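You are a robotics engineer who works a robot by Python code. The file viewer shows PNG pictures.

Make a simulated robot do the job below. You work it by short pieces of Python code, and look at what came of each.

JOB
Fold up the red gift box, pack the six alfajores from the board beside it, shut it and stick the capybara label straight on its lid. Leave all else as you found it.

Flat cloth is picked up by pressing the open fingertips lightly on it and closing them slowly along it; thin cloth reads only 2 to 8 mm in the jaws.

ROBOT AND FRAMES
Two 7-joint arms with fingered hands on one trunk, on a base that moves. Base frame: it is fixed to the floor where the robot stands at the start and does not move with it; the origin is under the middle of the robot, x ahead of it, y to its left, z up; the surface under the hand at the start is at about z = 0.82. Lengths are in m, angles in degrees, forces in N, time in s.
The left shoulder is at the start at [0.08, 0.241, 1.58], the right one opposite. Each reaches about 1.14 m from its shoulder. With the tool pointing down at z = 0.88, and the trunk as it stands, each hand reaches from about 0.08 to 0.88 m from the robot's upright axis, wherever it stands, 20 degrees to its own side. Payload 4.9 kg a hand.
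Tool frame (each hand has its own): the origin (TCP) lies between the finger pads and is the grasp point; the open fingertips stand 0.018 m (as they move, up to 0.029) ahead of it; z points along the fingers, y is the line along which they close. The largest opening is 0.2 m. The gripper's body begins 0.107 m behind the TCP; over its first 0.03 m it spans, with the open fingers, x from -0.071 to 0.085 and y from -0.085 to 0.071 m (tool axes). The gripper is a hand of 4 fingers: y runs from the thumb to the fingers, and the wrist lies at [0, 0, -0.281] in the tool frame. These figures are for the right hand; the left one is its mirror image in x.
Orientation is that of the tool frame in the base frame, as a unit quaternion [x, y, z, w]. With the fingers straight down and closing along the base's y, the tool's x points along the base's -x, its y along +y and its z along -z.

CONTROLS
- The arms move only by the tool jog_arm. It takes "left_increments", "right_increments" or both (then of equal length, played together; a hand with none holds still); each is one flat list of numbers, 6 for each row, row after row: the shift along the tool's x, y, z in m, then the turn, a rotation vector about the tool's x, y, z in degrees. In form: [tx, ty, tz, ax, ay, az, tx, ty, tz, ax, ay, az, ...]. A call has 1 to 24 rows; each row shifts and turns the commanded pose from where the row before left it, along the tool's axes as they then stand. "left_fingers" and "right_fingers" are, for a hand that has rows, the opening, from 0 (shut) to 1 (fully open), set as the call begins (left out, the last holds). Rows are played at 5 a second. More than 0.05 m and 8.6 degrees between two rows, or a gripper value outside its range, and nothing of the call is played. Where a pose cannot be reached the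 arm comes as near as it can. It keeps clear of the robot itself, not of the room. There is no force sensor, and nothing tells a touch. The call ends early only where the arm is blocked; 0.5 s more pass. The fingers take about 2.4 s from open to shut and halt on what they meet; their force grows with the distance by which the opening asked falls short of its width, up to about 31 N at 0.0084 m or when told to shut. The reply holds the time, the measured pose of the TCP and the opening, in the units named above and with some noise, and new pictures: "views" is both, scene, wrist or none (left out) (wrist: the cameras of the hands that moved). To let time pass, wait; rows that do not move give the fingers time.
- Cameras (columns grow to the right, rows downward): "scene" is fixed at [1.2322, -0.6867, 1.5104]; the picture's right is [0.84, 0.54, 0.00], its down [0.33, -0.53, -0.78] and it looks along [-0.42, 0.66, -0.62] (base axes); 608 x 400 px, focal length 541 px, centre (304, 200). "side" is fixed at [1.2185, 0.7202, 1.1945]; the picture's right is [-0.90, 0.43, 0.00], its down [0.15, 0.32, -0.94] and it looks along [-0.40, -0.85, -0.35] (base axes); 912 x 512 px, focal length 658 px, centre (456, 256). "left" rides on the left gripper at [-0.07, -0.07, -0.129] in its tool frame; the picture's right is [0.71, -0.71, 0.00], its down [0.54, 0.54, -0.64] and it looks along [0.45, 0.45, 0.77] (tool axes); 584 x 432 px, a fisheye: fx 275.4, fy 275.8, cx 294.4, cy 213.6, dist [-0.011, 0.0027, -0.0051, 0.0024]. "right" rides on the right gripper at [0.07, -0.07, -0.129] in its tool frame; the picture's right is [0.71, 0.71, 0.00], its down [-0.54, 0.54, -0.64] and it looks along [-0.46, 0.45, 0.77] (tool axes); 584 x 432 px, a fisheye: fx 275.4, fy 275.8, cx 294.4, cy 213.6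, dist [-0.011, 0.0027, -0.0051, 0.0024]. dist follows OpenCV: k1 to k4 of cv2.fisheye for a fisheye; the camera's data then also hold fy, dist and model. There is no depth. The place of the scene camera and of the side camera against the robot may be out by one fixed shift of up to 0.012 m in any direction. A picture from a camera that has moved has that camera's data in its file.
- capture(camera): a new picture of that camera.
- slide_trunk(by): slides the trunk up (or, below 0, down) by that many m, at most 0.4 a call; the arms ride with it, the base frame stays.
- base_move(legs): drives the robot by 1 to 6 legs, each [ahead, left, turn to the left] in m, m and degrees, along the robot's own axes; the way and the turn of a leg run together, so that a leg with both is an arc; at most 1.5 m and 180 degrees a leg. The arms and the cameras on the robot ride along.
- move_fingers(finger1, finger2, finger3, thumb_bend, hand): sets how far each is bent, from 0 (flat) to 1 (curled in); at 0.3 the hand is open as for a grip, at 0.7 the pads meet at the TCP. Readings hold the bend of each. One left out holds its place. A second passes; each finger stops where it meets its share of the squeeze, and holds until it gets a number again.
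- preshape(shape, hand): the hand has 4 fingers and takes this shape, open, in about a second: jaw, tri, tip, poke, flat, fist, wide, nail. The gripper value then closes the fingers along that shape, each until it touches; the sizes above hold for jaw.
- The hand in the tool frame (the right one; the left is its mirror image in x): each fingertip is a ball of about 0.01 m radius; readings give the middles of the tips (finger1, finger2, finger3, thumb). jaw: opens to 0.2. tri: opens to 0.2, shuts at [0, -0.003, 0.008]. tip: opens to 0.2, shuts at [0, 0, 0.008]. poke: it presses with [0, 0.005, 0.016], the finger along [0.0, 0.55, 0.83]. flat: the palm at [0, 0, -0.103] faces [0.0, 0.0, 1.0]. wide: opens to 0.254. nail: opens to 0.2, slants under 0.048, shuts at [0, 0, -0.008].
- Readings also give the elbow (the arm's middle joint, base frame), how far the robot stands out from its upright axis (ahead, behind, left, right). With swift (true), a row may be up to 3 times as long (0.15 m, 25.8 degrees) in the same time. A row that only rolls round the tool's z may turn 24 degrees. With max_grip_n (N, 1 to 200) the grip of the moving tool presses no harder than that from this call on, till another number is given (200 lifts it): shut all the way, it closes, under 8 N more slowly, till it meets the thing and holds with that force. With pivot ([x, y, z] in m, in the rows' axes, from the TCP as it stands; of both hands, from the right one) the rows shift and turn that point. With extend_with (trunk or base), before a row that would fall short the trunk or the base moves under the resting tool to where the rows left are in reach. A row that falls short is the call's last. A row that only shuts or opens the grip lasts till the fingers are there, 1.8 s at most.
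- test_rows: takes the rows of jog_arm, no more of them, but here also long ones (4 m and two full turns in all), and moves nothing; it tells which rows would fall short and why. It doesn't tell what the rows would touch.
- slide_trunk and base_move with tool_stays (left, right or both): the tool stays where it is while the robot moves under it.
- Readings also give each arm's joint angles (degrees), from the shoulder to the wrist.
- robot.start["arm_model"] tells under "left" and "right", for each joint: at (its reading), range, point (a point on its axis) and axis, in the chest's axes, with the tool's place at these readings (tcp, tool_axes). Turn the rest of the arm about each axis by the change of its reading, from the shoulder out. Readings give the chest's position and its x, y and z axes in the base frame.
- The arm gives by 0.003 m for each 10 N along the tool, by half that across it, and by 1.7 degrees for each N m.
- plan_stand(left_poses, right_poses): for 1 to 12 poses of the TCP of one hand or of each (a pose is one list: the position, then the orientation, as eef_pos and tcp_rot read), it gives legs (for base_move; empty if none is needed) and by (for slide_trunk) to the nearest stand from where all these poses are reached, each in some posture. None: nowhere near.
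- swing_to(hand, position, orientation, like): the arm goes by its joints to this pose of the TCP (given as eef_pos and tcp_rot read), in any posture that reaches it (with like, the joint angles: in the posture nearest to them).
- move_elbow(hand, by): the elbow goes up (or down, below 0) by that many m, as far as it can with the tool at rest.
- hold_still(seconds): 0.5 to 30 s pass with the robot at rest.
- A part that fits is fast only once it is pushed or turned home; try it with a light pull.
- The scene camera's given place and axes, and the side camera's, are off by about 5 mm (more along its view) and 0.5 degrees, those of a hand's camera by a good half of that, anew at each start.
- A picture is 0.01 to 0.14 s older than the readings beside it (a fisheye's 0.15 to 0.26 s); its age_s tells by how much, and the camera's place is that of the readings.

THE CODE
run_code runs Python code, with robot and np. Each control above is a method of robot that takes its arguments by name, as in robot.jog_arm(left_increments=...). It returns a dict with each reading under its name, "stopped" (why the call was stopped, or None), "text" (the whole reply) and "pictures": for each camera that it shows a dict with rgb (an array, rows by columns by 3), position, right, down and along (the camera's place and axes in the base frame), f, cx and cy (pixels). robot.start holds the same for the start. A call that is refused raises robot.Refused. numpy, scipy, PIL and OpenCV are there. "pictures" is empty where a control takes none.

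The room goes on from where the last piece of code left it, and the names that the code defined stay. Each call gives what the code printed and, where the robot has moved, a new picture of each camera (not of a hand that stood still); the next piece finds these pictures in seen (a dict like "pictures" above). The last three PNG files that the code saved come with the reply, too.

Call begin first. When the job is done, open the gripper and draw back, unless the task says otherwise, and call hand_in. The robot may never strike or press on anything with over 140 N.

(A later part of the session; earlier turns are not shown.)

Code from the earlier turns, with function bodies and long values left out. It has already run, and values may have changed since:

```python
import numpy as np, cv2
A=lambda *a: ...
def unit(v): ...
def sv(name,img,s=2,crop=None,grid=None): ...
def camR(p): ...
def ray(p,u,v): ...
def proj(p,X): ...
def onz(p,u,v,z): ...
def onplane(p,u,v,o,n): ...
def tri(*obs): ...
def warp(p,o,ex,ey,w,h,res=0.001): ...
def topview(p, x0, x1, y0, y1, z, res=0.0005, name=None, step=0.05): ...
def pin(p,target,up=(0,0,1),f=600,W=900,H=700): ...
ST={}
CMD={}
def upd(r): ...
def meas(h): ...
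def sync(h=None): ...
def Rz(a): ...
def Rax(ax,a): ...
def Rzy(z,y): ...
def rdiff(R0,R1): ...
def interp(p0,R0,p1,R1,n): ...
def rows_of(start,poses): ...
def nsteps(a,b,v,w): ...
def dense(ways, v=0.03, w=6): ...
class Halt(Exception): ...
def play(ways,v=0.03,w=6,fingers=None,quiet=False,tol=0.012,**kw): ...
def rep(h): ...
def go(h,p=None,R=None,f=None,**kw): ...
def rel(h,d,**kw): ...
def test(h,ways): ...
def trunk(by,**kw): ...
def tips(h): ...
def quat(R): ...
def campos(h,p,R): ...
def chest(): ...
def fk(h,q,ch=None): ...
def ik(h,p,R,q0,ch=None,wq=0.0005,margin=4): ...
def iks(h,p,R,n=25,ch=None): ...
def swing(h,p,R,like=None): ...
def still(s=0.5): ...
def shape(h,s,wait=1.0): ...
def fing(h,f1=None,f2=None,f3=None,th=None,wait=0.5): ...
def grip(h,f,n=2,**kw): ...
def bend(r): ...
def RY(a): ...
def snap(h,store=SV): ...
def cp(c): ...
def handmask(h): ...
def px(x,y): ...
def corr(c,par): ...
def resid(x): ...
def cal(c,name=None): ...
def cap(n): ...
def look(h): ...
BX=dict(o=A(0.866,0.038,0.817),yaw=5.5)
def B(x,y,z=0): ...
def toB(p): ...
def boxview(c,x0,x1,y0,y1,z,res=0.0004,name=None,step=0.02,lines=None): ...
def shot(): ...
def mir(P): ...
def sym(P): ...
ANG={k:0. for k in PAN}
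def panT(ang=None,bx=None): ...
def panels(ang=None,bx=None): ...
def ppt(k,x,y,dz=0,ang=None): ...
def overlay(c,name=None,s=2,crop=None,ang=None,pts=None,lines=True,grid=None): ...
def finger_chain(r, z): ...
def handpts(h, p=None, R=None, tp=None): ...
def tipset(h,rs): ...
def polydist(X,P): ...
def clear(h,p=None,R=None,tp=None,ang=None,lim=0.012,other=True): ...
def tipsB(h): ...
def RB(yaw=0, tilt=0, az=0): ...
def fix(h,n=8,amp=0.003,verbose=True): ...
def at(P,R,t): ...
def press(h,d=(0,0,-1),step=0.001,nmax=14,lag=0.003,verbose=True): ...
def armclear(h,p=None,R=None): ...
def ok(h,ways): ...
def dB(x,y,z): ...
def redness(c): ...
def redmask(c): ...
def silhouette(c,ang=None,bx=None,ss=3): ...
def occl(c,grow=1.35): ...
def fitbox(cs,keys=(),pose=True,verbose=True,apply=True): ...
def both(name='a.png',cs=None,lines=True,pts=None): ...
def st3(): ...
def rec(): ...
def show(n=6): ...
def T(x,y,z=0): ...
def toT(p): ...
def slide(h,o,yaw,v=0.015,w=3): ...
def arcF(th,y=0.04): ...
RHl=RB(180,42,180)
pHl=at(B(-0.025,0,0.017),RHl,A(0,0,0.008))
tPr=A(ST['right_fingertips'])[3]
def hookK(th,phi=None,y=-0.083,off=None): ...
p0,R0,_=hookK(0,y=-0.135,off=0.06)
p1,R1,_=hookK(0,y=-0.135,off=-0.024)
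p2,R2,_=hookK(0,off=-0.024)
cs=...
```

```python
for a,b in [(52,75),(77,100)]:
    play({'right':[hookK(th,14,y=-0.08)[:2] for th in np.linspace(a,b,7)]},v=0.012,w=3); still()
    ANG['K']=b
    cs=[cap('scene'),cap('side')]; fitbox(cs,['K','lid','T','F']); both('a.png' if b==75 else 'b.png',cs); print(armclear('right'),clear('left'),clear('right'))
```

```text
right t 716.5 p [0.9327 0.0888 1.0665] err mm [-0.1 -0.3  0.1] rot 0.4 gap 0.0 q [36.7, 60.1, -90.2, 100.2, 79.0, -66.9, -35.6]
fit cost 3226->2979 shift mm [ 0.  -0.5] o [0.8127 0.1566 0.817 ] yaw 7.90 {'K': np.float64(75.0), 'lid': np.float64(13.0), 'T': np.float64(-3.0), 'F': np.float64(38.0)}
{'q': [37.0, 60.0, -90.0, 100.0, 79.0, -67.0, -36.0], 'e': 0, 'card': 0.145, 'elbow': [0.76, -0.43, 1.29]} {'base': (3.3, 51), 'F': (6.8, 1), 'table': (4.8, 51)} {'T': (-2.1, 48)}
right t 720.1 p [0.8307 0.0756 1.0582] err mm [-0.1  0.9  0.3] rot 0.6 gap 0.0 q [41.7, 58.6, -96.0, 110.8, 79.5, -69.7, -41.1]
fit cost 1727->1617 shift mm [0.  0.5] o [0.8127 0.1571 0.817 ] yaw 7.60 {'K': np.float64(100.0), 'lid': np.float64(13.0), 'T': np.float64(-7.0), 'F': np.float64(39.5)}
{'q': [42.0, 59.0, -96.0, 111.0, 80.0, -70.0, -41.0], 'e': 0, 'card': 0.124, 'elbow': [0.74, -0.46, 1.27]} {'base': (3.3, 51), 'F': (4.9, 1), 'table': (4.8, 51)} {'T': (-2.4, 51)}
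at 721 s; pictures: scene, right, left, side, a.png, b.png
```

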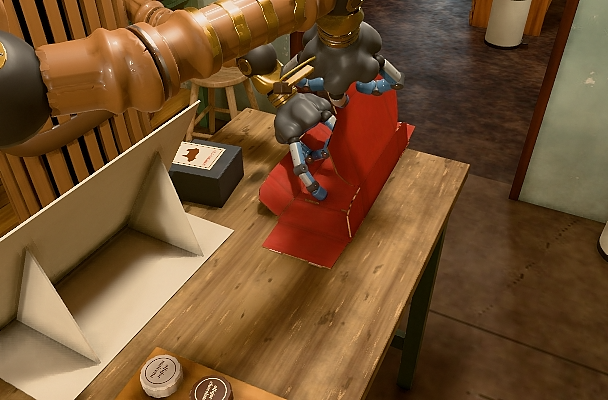

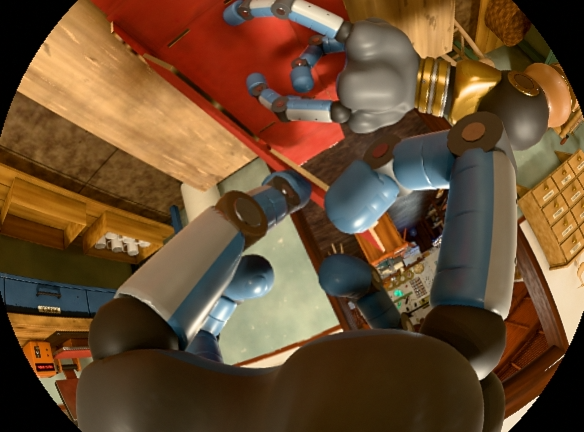

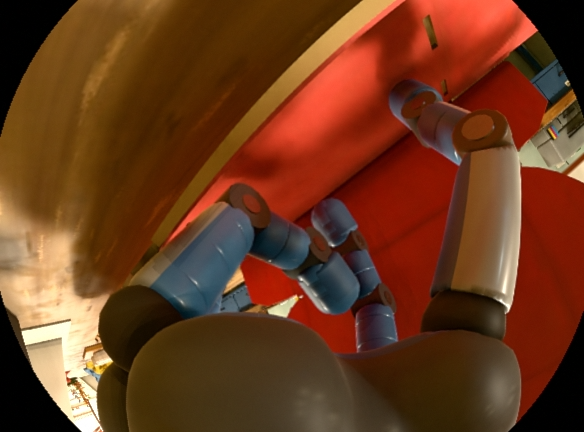

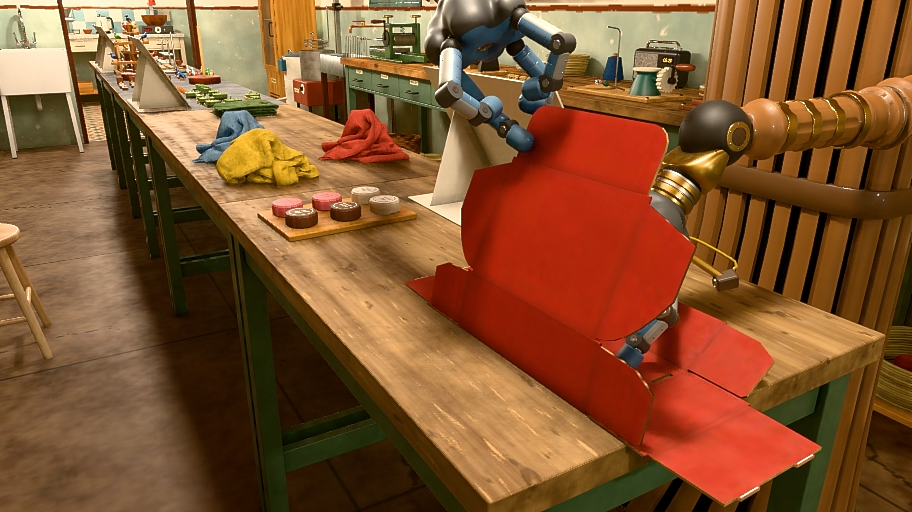

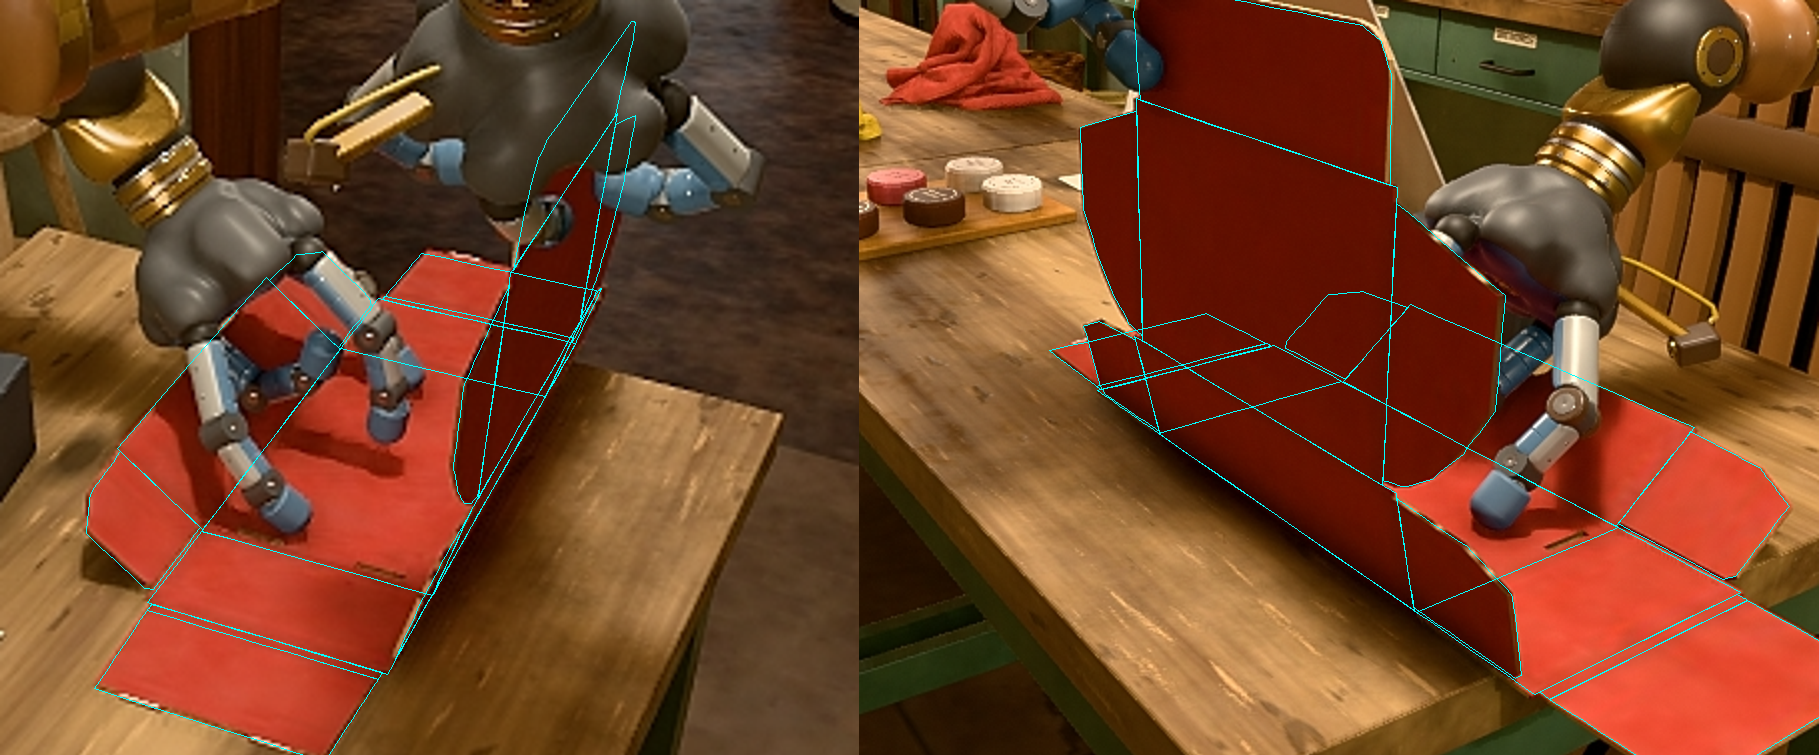

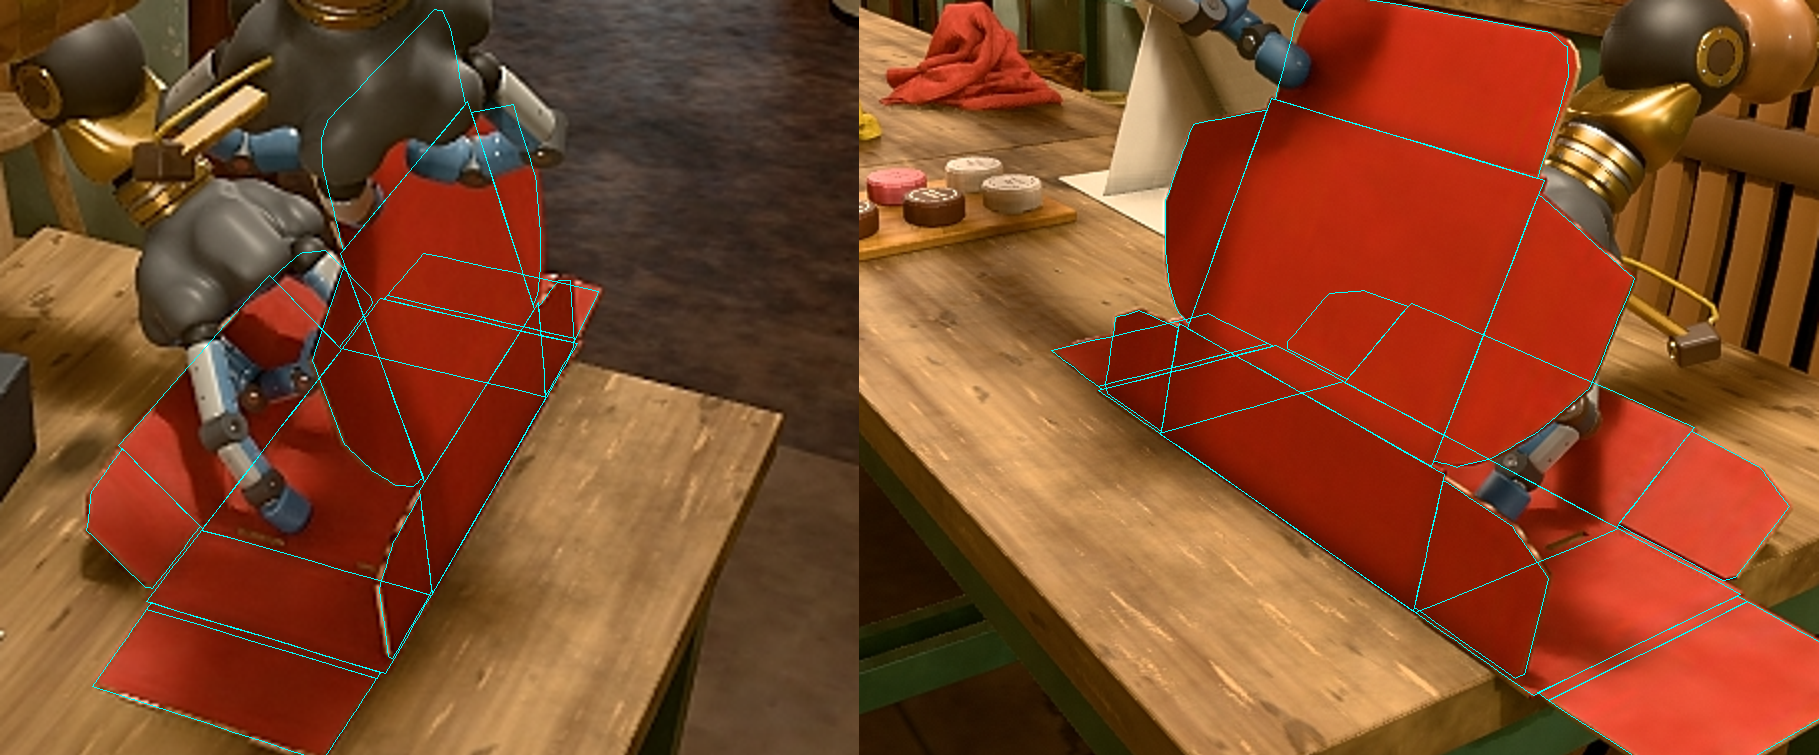

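```python
ANG['T']=0
def overK(mx,frm,back=60):
    play({'right':[hookK(th,14,y=-0.078)[:2] for th in np.linspace(frm,mx,6)]},v=0.012,w=3); still(1)
    ANG['K']=mx; ANG['lid']=13
    cs=[cap('scene'),cap('side')]; fitbox(cs,['K','lid']); both('a.png',cs); print(clear('left'),clear('right'))
    play({'right':[hookK(th,14,y=-0.078)[:2] for th in np.linspace(mx,back,8)]},v=0.012,w=3); still(1.5)
    ANG['K']=mx-22; ANG['lid']=2
    cs=[cap('scene'),cap('side')]; fitbox(cs,['K','lid']); both('b.png',cs)
overK(110,101)
```

```text
right t 722.3 p [0.7896 0.0722 1.0421] err mm [-0.3  0.2  0. ] rot 0.3 gap 0.0 q [42.7, 57.3, -99.2, 113.6, 78.5, -70.4, -43.5]
fit cost 1749->1449 shift mm [0.5 0.5] o [0.8132 0.1576 0.817 ] yaw 7.75 {'K': np.float64(112.0), 'lid': np.float64(11.5)}
{'base': (3.3, 51), 'F': (4.6, 1), 'table': (4.8, 51)} {'T': (2.5, 51)}
right t 728.1 p [0.995  0.0994 1.0475] err mm [-0.  -0.2 -1.2] rot 0.4 gap 0.0 q [32.2, 59.7, -87.0, 89.9, 78.8, -65.0, -37.2]
fit cost 17032->3864 shift mm [ 0. -1.] o [0.8132 0.1566 0.817 ] yaw 7.75 {'K': np.float64(80.5), 'lid': np.float64(-10.5)}
at 730 s; pictures: scene, right, side, a.png, b.png
```

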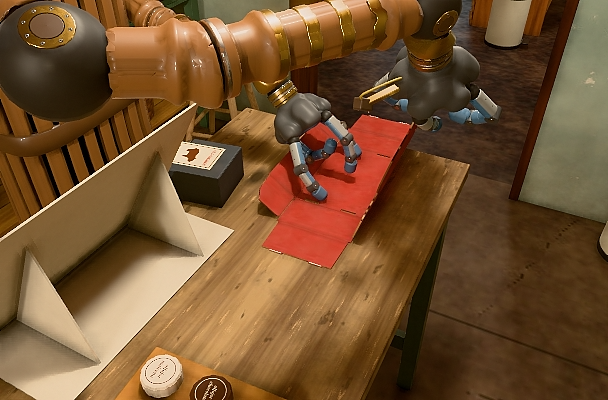

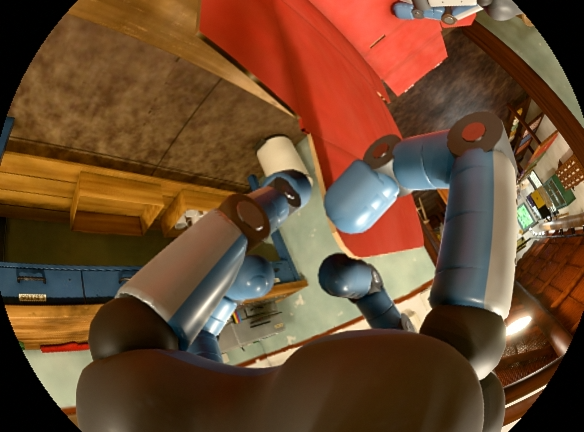

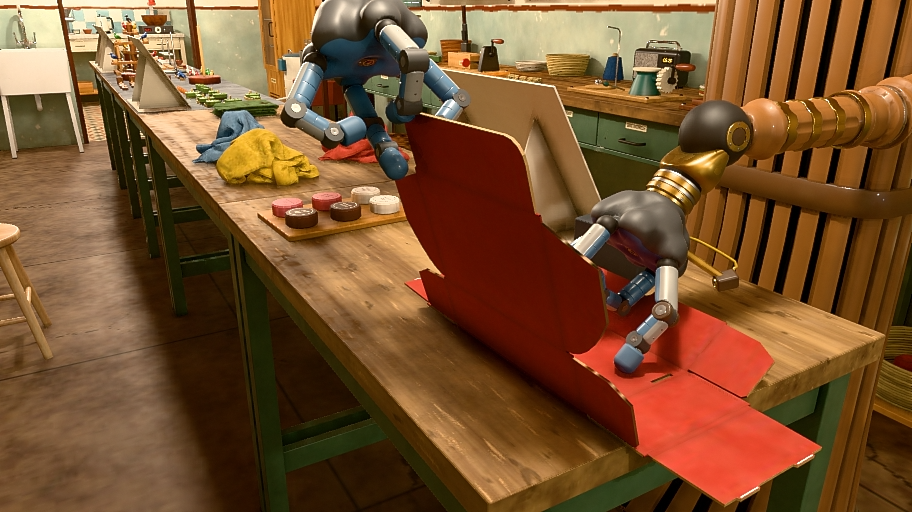

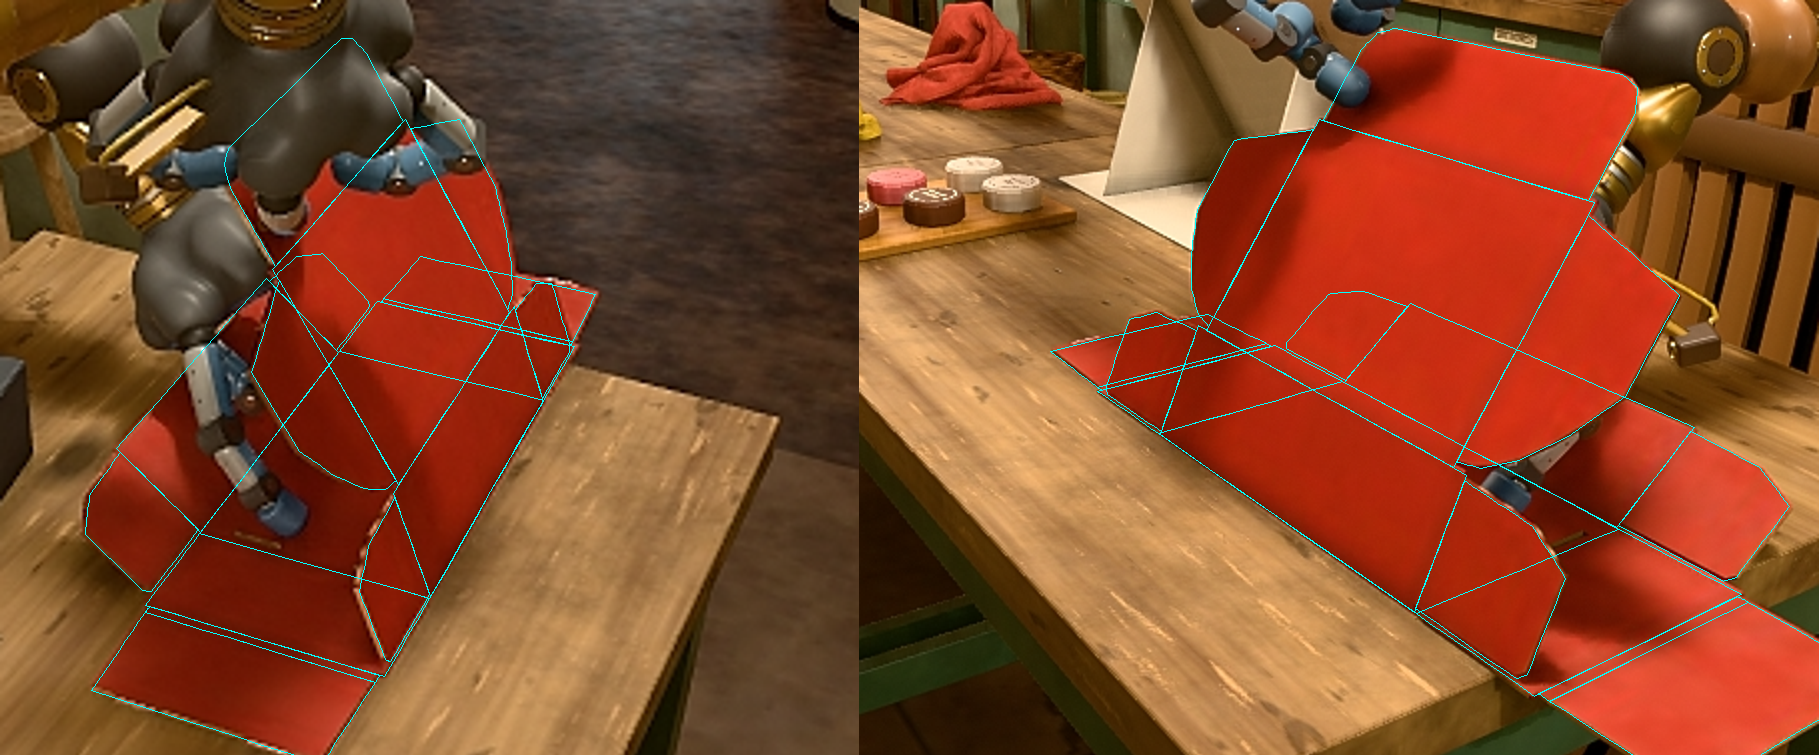

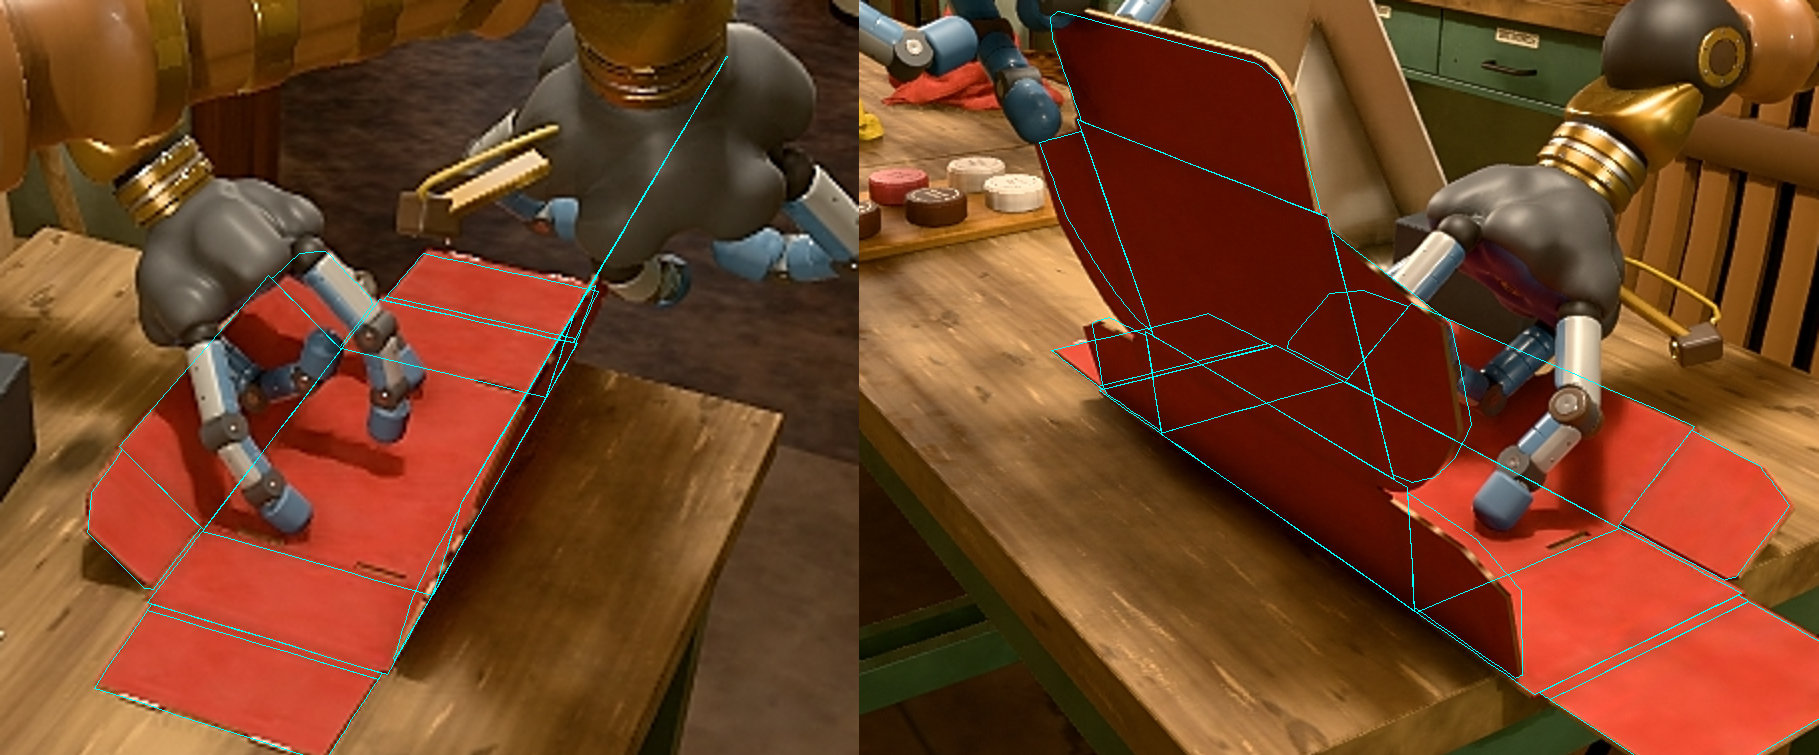

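```python
src=open('/workdir/lib5.py').read()
src=src.replace("""            for i in range(0 if pose else 3,n):
                for s in (st,-st):
                    y=x.copy(); y[i]+=s; v=cost(y)""","""            for dv in dirs:
                for s in (st,-st):
                    y=x+s*dv; v=cost(y)""").replace("    for st in [8,4,2,1,0.5]:","""    E=np.eye(n); dirs=[E[i] for i in range(0 if pose else 3,n)]
    for i,a in enumerate(keys):
        for j,b in enumerate(keys):
            if PAN[b][0]==a or (PAN[b][0] and PAN[PAN[b][0]][0]==a and b[-1]=='i'): dirs+=[E[3+i]-E[3+j],E[3+i]-1.5*E[3+j],E[3+i]-3*E[3+j]]
    for st in [8,4,2,1,0.5]:""")
open('/workdir/lib5.py','w').write(src); exec(src)
rel('right',dB(0.01,-0.07,0.05),v=0.012); still(2)
cs=[cap('scene'),cap('side')]; fitbox(cs,['K','lid','T']); both('a.png',cs)
```

```text
right t 731.7 p [1.0133 0.0294 1.1001] err mm [-1.1 -2.2  1.4] rot 0.4 gap 0.0 q [39.0, 62.6, -84.7, 93.6, 83.5, -70.0, -40.4]
fit cost 5280->4337 shift mm [-1.  0.] o [0.8122 0.1566 0.817 ] yaw 7.75 {'K': np.float64(72.0), 'lid': np.float64(1.25), 'T': np.float64(0.0)}
at 734 s; pictures: scene, right, side, a.png
```

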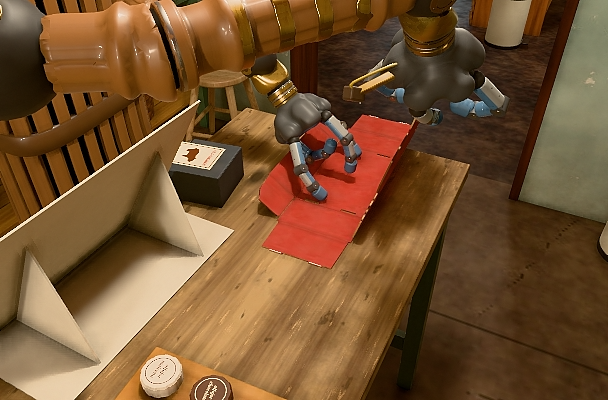

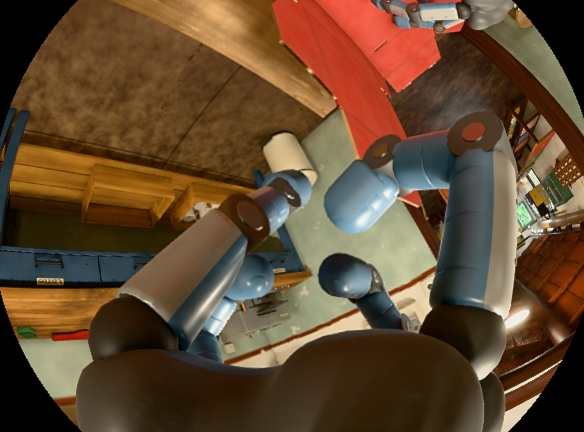

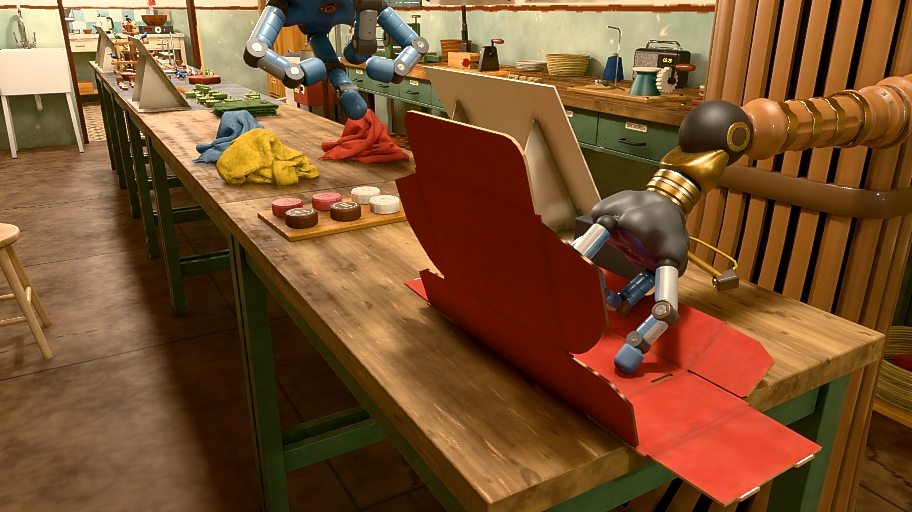

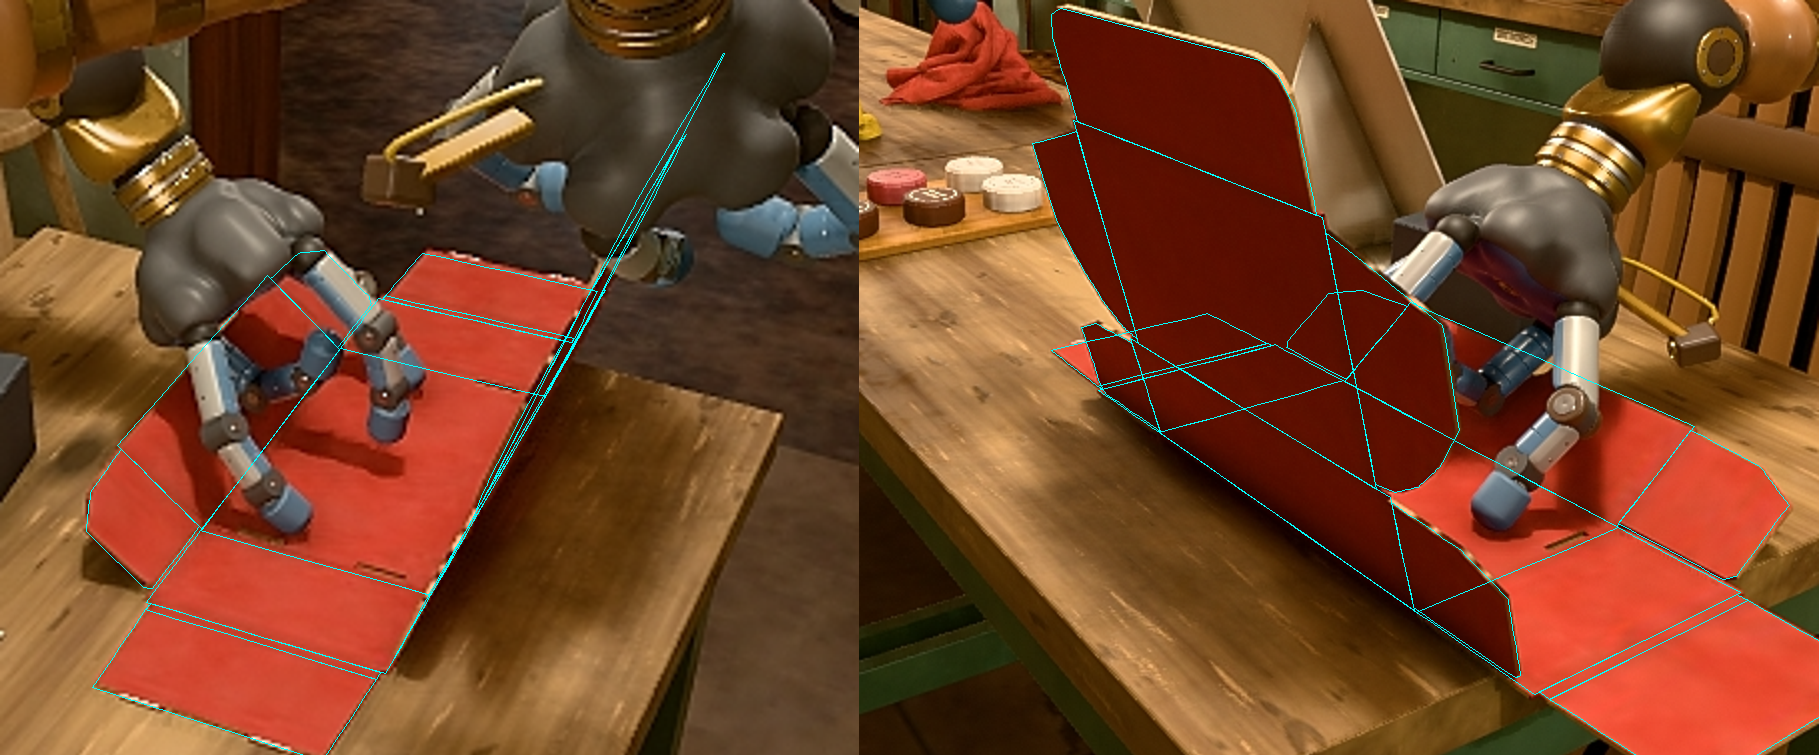

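```python
ANG['lid']=1
for x,lean in [(-0.045,44),(-0.052,46),(-0.052,50),(-0.058,48)]:
    R=RB(180,lean,180); p=at(B(x,0,0.016),R,A(0,0,0.008))
    X,r=handpts('left',p,R)
    fmax=max(f for f in range(-10,46) if (polydist(X,panels({'F':f})['F'])-r).min()>0 and all((polydist(X,panels({'F':g})['F'])-r).min()>0 for g in range(0,f,3)))
    kmax=max(k for k in range(100,150) if all(min((polydist(X,panels({'K':g,'lid':12})[n])-r).min() for n in('lid','T','K'))>0.002 for g in range(100,k+1,2)))
    print(x,lean,'F',fmax,'K',kmax,clear('left',p,R,other=False),armclear('left',p,R))
def hookK(th,phi=12,y=-0.078,off=-0.012):
    az=np.interp(th,[0,70,118,140],[-108,-90,-65,-50]); R=RB(az+90,33,az)
    ang={'K':th,'lid':phi}
    return at(ppt('T',0.315,y,off,ang=ang),R,tPr),R,ang
RHl=RB(180,47,180); pHl=at(B(-0.053,0,0.016),RHl,A(0,0,0.008))
for th in (120,128,134):
    p,R,ang=hookK(th); print(th,clear('right',p,R,ang=ang,other=handpts('left',pHl,RHl)),armclear('right',p,R))
```

```text
-0.045 44 F 30 K 127 {'base': (2.5, 51), 'F': (-10.4, 3), 'table': (4.0, 51)} {'q': [9.0, -33.0, -19.0, 117.0, -20.0, -42.0, -75.0], 'e': np.float64(0.0), 'card': 0.18, 'elbow': [0.16, 0.15, 1.12]}
-0.052 46 F 25 K 129 {'base': (2.5, 51), 'F': (-11.4, 5), 'table': (4.0, 51)} {'q': [10.0, -35.0, -19.0, 117.0, -22.0, -38.0, -75.0], 'e': np.float64(0.0), 'card': 0.182, 'elbow': [0.15, 0.14, 1.12]}
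-0.052 50 F 20 K 131 {'base': (2.7, 51), 'F': (-8.7, 5), 'table': (4.2, 51)} {'q': [11.0, -37.0, -19.0, 115.0, -23.0, -31.0, -75.0], 'e': np.float64(0.0), 'card': 0.182, 'elbow': [0.14, 0.13, 1.13]}
-0.058 48 F 20 K 131 {'base': (2.6, 51), 'F': (-6.8, 5), 'table': (4.1, 51)} {'q': [10.0, -37.0, -19.0, 116.0, -23.0, -34.0, -75.0], 'e': np.float64(0.0), 'card': 0.183, 'elbow': [0.14, 0.13, 1.13]}
120 {'T': (1.5, 51)} {'q': [43.0, 57.0, -102.0, 113.0, 80.0, -70.0, -49.0], 'e': np.float64(0.0), 'card': 0.108, 'elbow': [0.73, -0.46, 1.26]}
128 {'T': (1.3, 51), 'hand': 37.4} {'q': [43.0, 56.0, -105.0, 113.0, 80.0, -70.0, -54.0], 'e': np.float64(0.0), 'card': 0.103, 'elbow': [0.73, -0.45, 1.25]}
134 {'T': (1.2, 51), 'hand': 19.7} {'q': [42.0, 56.0, -107.0, 112.0, 80.0, -70.0, -58.0], 'e': np.float64(0.0), 'card': 0.098, 'elbow': [0.73, -0.45, 1.25]}
at 734 s; pictures: none, as the robot has not moved
```

```python
RHl=RB(180,46,180); pHl=at(B(-0.052,0,0.016),RHl,A(0,0,0.008))
rel('left',dB(0,0,0.012),v=0.004)
ok('left',[(pHl+[0,0,0.006],RHl)])
go('left',pHl+[0,0,0.006],RHl,v=0.004,w=1); still()
go('left',pHl,RHl,v=0.003); press('left',lag=0.004)
cs=[cap('scene'),cap('side')]; ANG['F']=25; fitbox(cs,['K','lid','F'])
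p,R,_=hookK(66,1,y=-0.15,off=-0.018); p2,R2,_=hookK(70,1,off=-0.018)
play({'right':[(p,R),(p2,R2)]},v=0.012)
play({'right':[hookK(th,np.interp(th,[72,112],[1,12]))[:2] for th in np.linspace(74,118,10)]},v=0.014,w=3); still()
ANG['K']=118; ANG['lid']=12
cs=[cap('scene'),cap('side')]; fitbox(cs,['K','lid']); both('a.png',cs); print(clear('left'),clear('right'),armclear('right'))
```

```text
left t 734.6 p [0.7884 0.1493 0.8475] err mm [-0.  -1.5  0.6] rot 0.2 gap 0.0949 q [5.8, -29.4, -16.8, 117.8, -15.2, -47.9, -79.5]
left t 737.0 p [0.756  0.1471 0.8455] err mm [ 1.  -1.7  0.9] rot 0.5 gap 0.0971 q [3.1, -34.7, -16.6, 118.2, -24.6, -40.7, -68.8]
left t 739.0 p [0.7563 0.1496 0.8402] err mm [1.3 0.8 1.6] rot 0.5 gap 0.0963 q [3.0, -34.5, -16.3, 117.6, -24.3, -40.3, -68.8]
left lags [1.7 2.9 3.8 4.7] tips [[-79.2, -1.1, 81.2], [-50.5, -84.5, 17.0], [-32.4, -1.6, 35.8], [-51.1, 88.3, 16.3]]
fit cost 19862->4445 shift mm [-22.5  -3. ] o [0.7897 0.1536 0.817 ] yaw 9.85 {'K': np.float64(71.5), 'lid': np.float64(1.25), 'F': np.float64(27.0)}
right t 746.3 p [0.9723 0.104  1.0467] err mm [-0.7  1.7  0.1] rot 0.2 gap 0.0 q [32.1, 59.8, -87.8, 91.4, 80.1, -66.2, -39.8]
right t 750.8 p [0.7487 0.0657 1.0268] err mm [0.2 1.7 0.9] rot 0.3 gap 0.0 q [43.9, 56.6, -103.0, 115.9, 78.2, -70.8, -47.8]
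fit cost 1735->1498 shift mm [1. 0.] o [0.7907 0.1536 0.817 ] yaw 9.85 {'K': np.float64(121.5), 'lid': np.float64(7.75)}
{'base': (3.6, 25), 'F': (7.7, 1), 'table': (5.1, 25)} {'T': (4.1, 51)} {'q': [44.0, 57.0, -103.0, 116.0, 78.0, -71.0, -48.0], 'e': 0, 'card': 0.105, 'elbow': [0.73, -0.46, 1.26]}
at 751 s; pictures: scene, right, left, side, a.png
```

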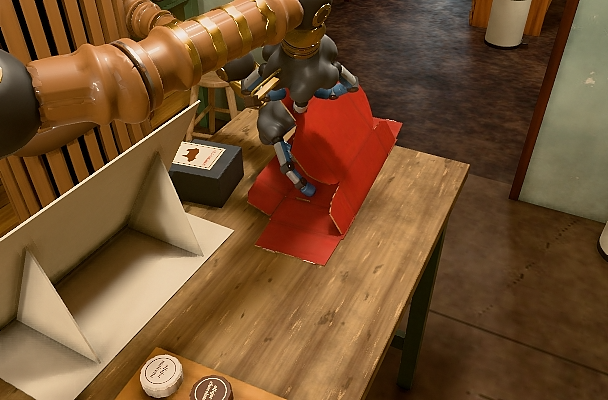

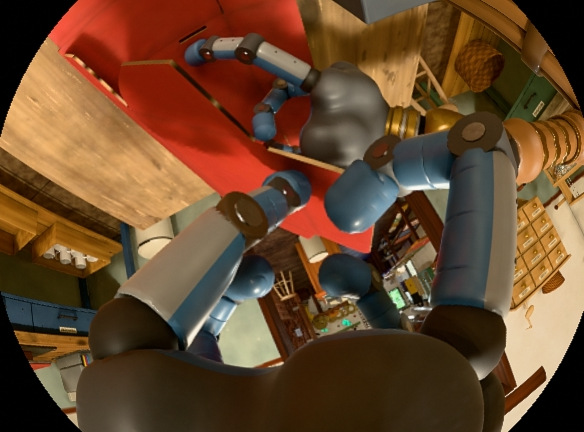

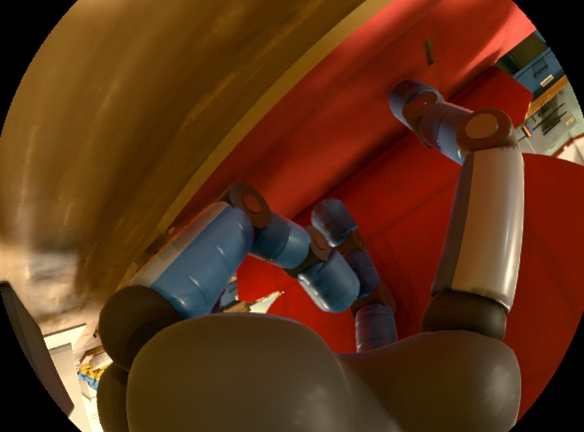

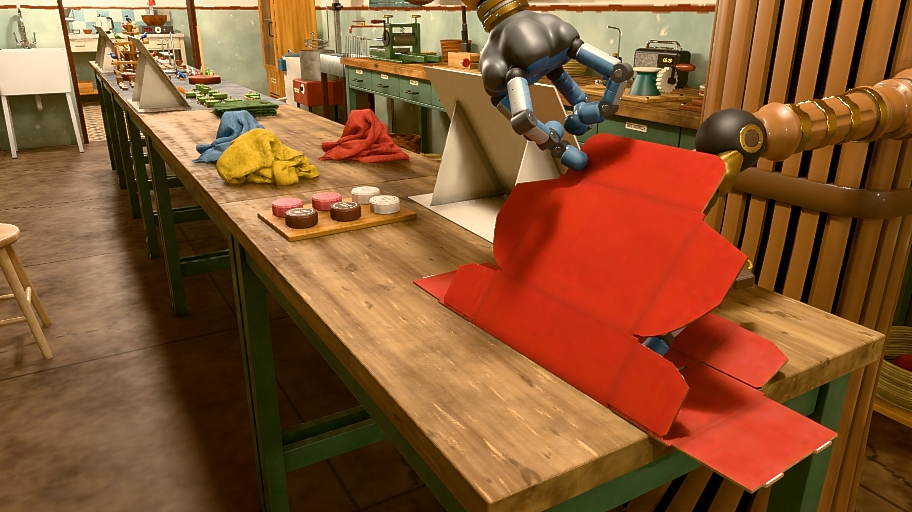

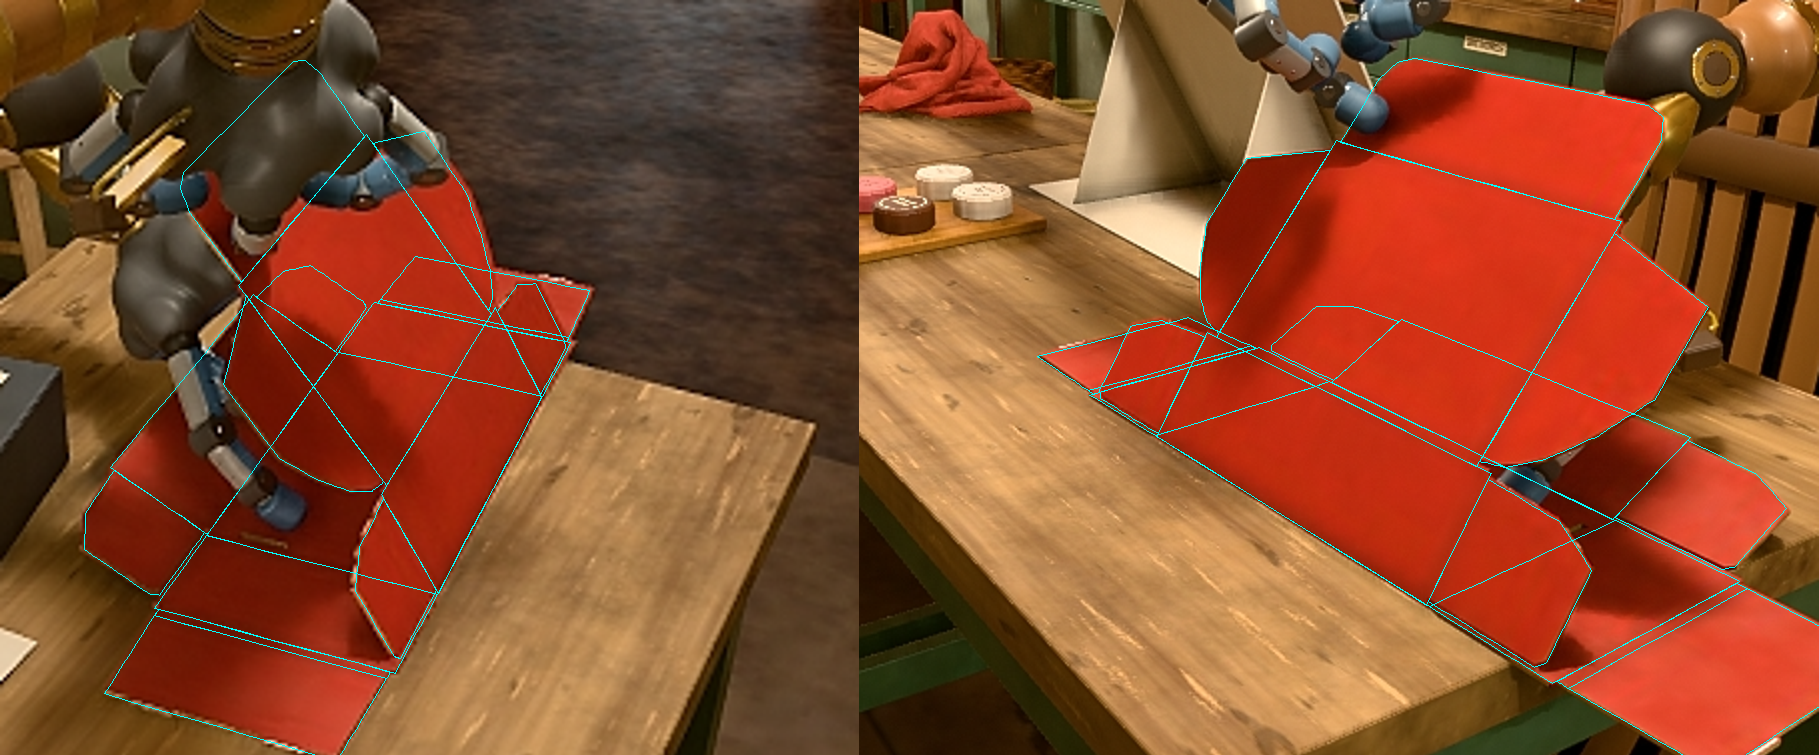

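```python
X,r=handpts('left')
for k in (124,128,132): print(k,[round(float((polydist(X,panels({'K':k,'lid':8})[n])-r).min()*1000),1) for n in('lid','T')])
play({'right':[hookK(th,8)[:2] for th in np.linspace(123,130,4)]},v=0.006,w=2); still(1)
ANG['K']=130; ANG['lid']=8
cs=[cap('scene'),cap('side')]; fitbox(cs,['K','lid','T']); both('a.png',cs); print(clear('left'),clear('right'),armclear('right')); overlay(cap('right'),'c.png',2,lines=False)
play({'right':[hookK(th,np.interp(th,[80,125],[1,8]))[:2] for th in np.linspace(128,76,10)]},v=0.014,w=3); still(1.5)
ANG['K']=85; ANG['lid']=1; ANG['T']=0
cs=[cap('scene'),cap('side')]; fitbox(cs,['K','lid']); both('b.png',cs)
```

```text
124 [6.9, 14.6]
128 [-2.7, -0.7]
132 [-15.4, -16.0]
right t 753.4 p [0.7205 0.0605 1.0024] err mm [0.8 1.3 0. ] rot 0.6 gap 0.0 q [43.3, 56.0, -105.7, 115.2, 79.1, -71.4, -54.9]
fit cost 5881->1524 shift mm [ 1. -5.] o [0.7917 0.1486 0.817 ] yaw 6.85 {'K': np.float64(120.5), 'lid': np.float64(20.5), 'T': np.float64(3.0)}
{'base': (3.8, 51), 'F': (6.6, 1), 'lid': (-1.4, 52), 'T': (-2.9, 52), 'table': (5.3, 51), 'hand': 31.7} {'T': (3.5, 51), 'hand': 31.7} {'q': [43.0, 56.0, -106.0, 115.0, 79.0, -71.0, -55.0], 'e': 0, 'card': 0.1, 'elbow': [0.72, -0.46, 1.25]}
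right t 759.0 p [0.9412 0.0824 1.0587] err mm [-0.7 -1.8  1. ] rot 0.3 gap 0.0 q [37.1, 59.5, -89.9, 99.0, 78.5, -67.2, -36.5]
fit cost 9475->1457 shift mm [-0.5 -0.5] o [0.7912 0.1481 0.817 ] yaw 6.85 {'K': np.float64(95.0), 'lid': np.float64(6.0)}
at 761 s; pictures: scene, right, side, a.png, c.png, b.png
```

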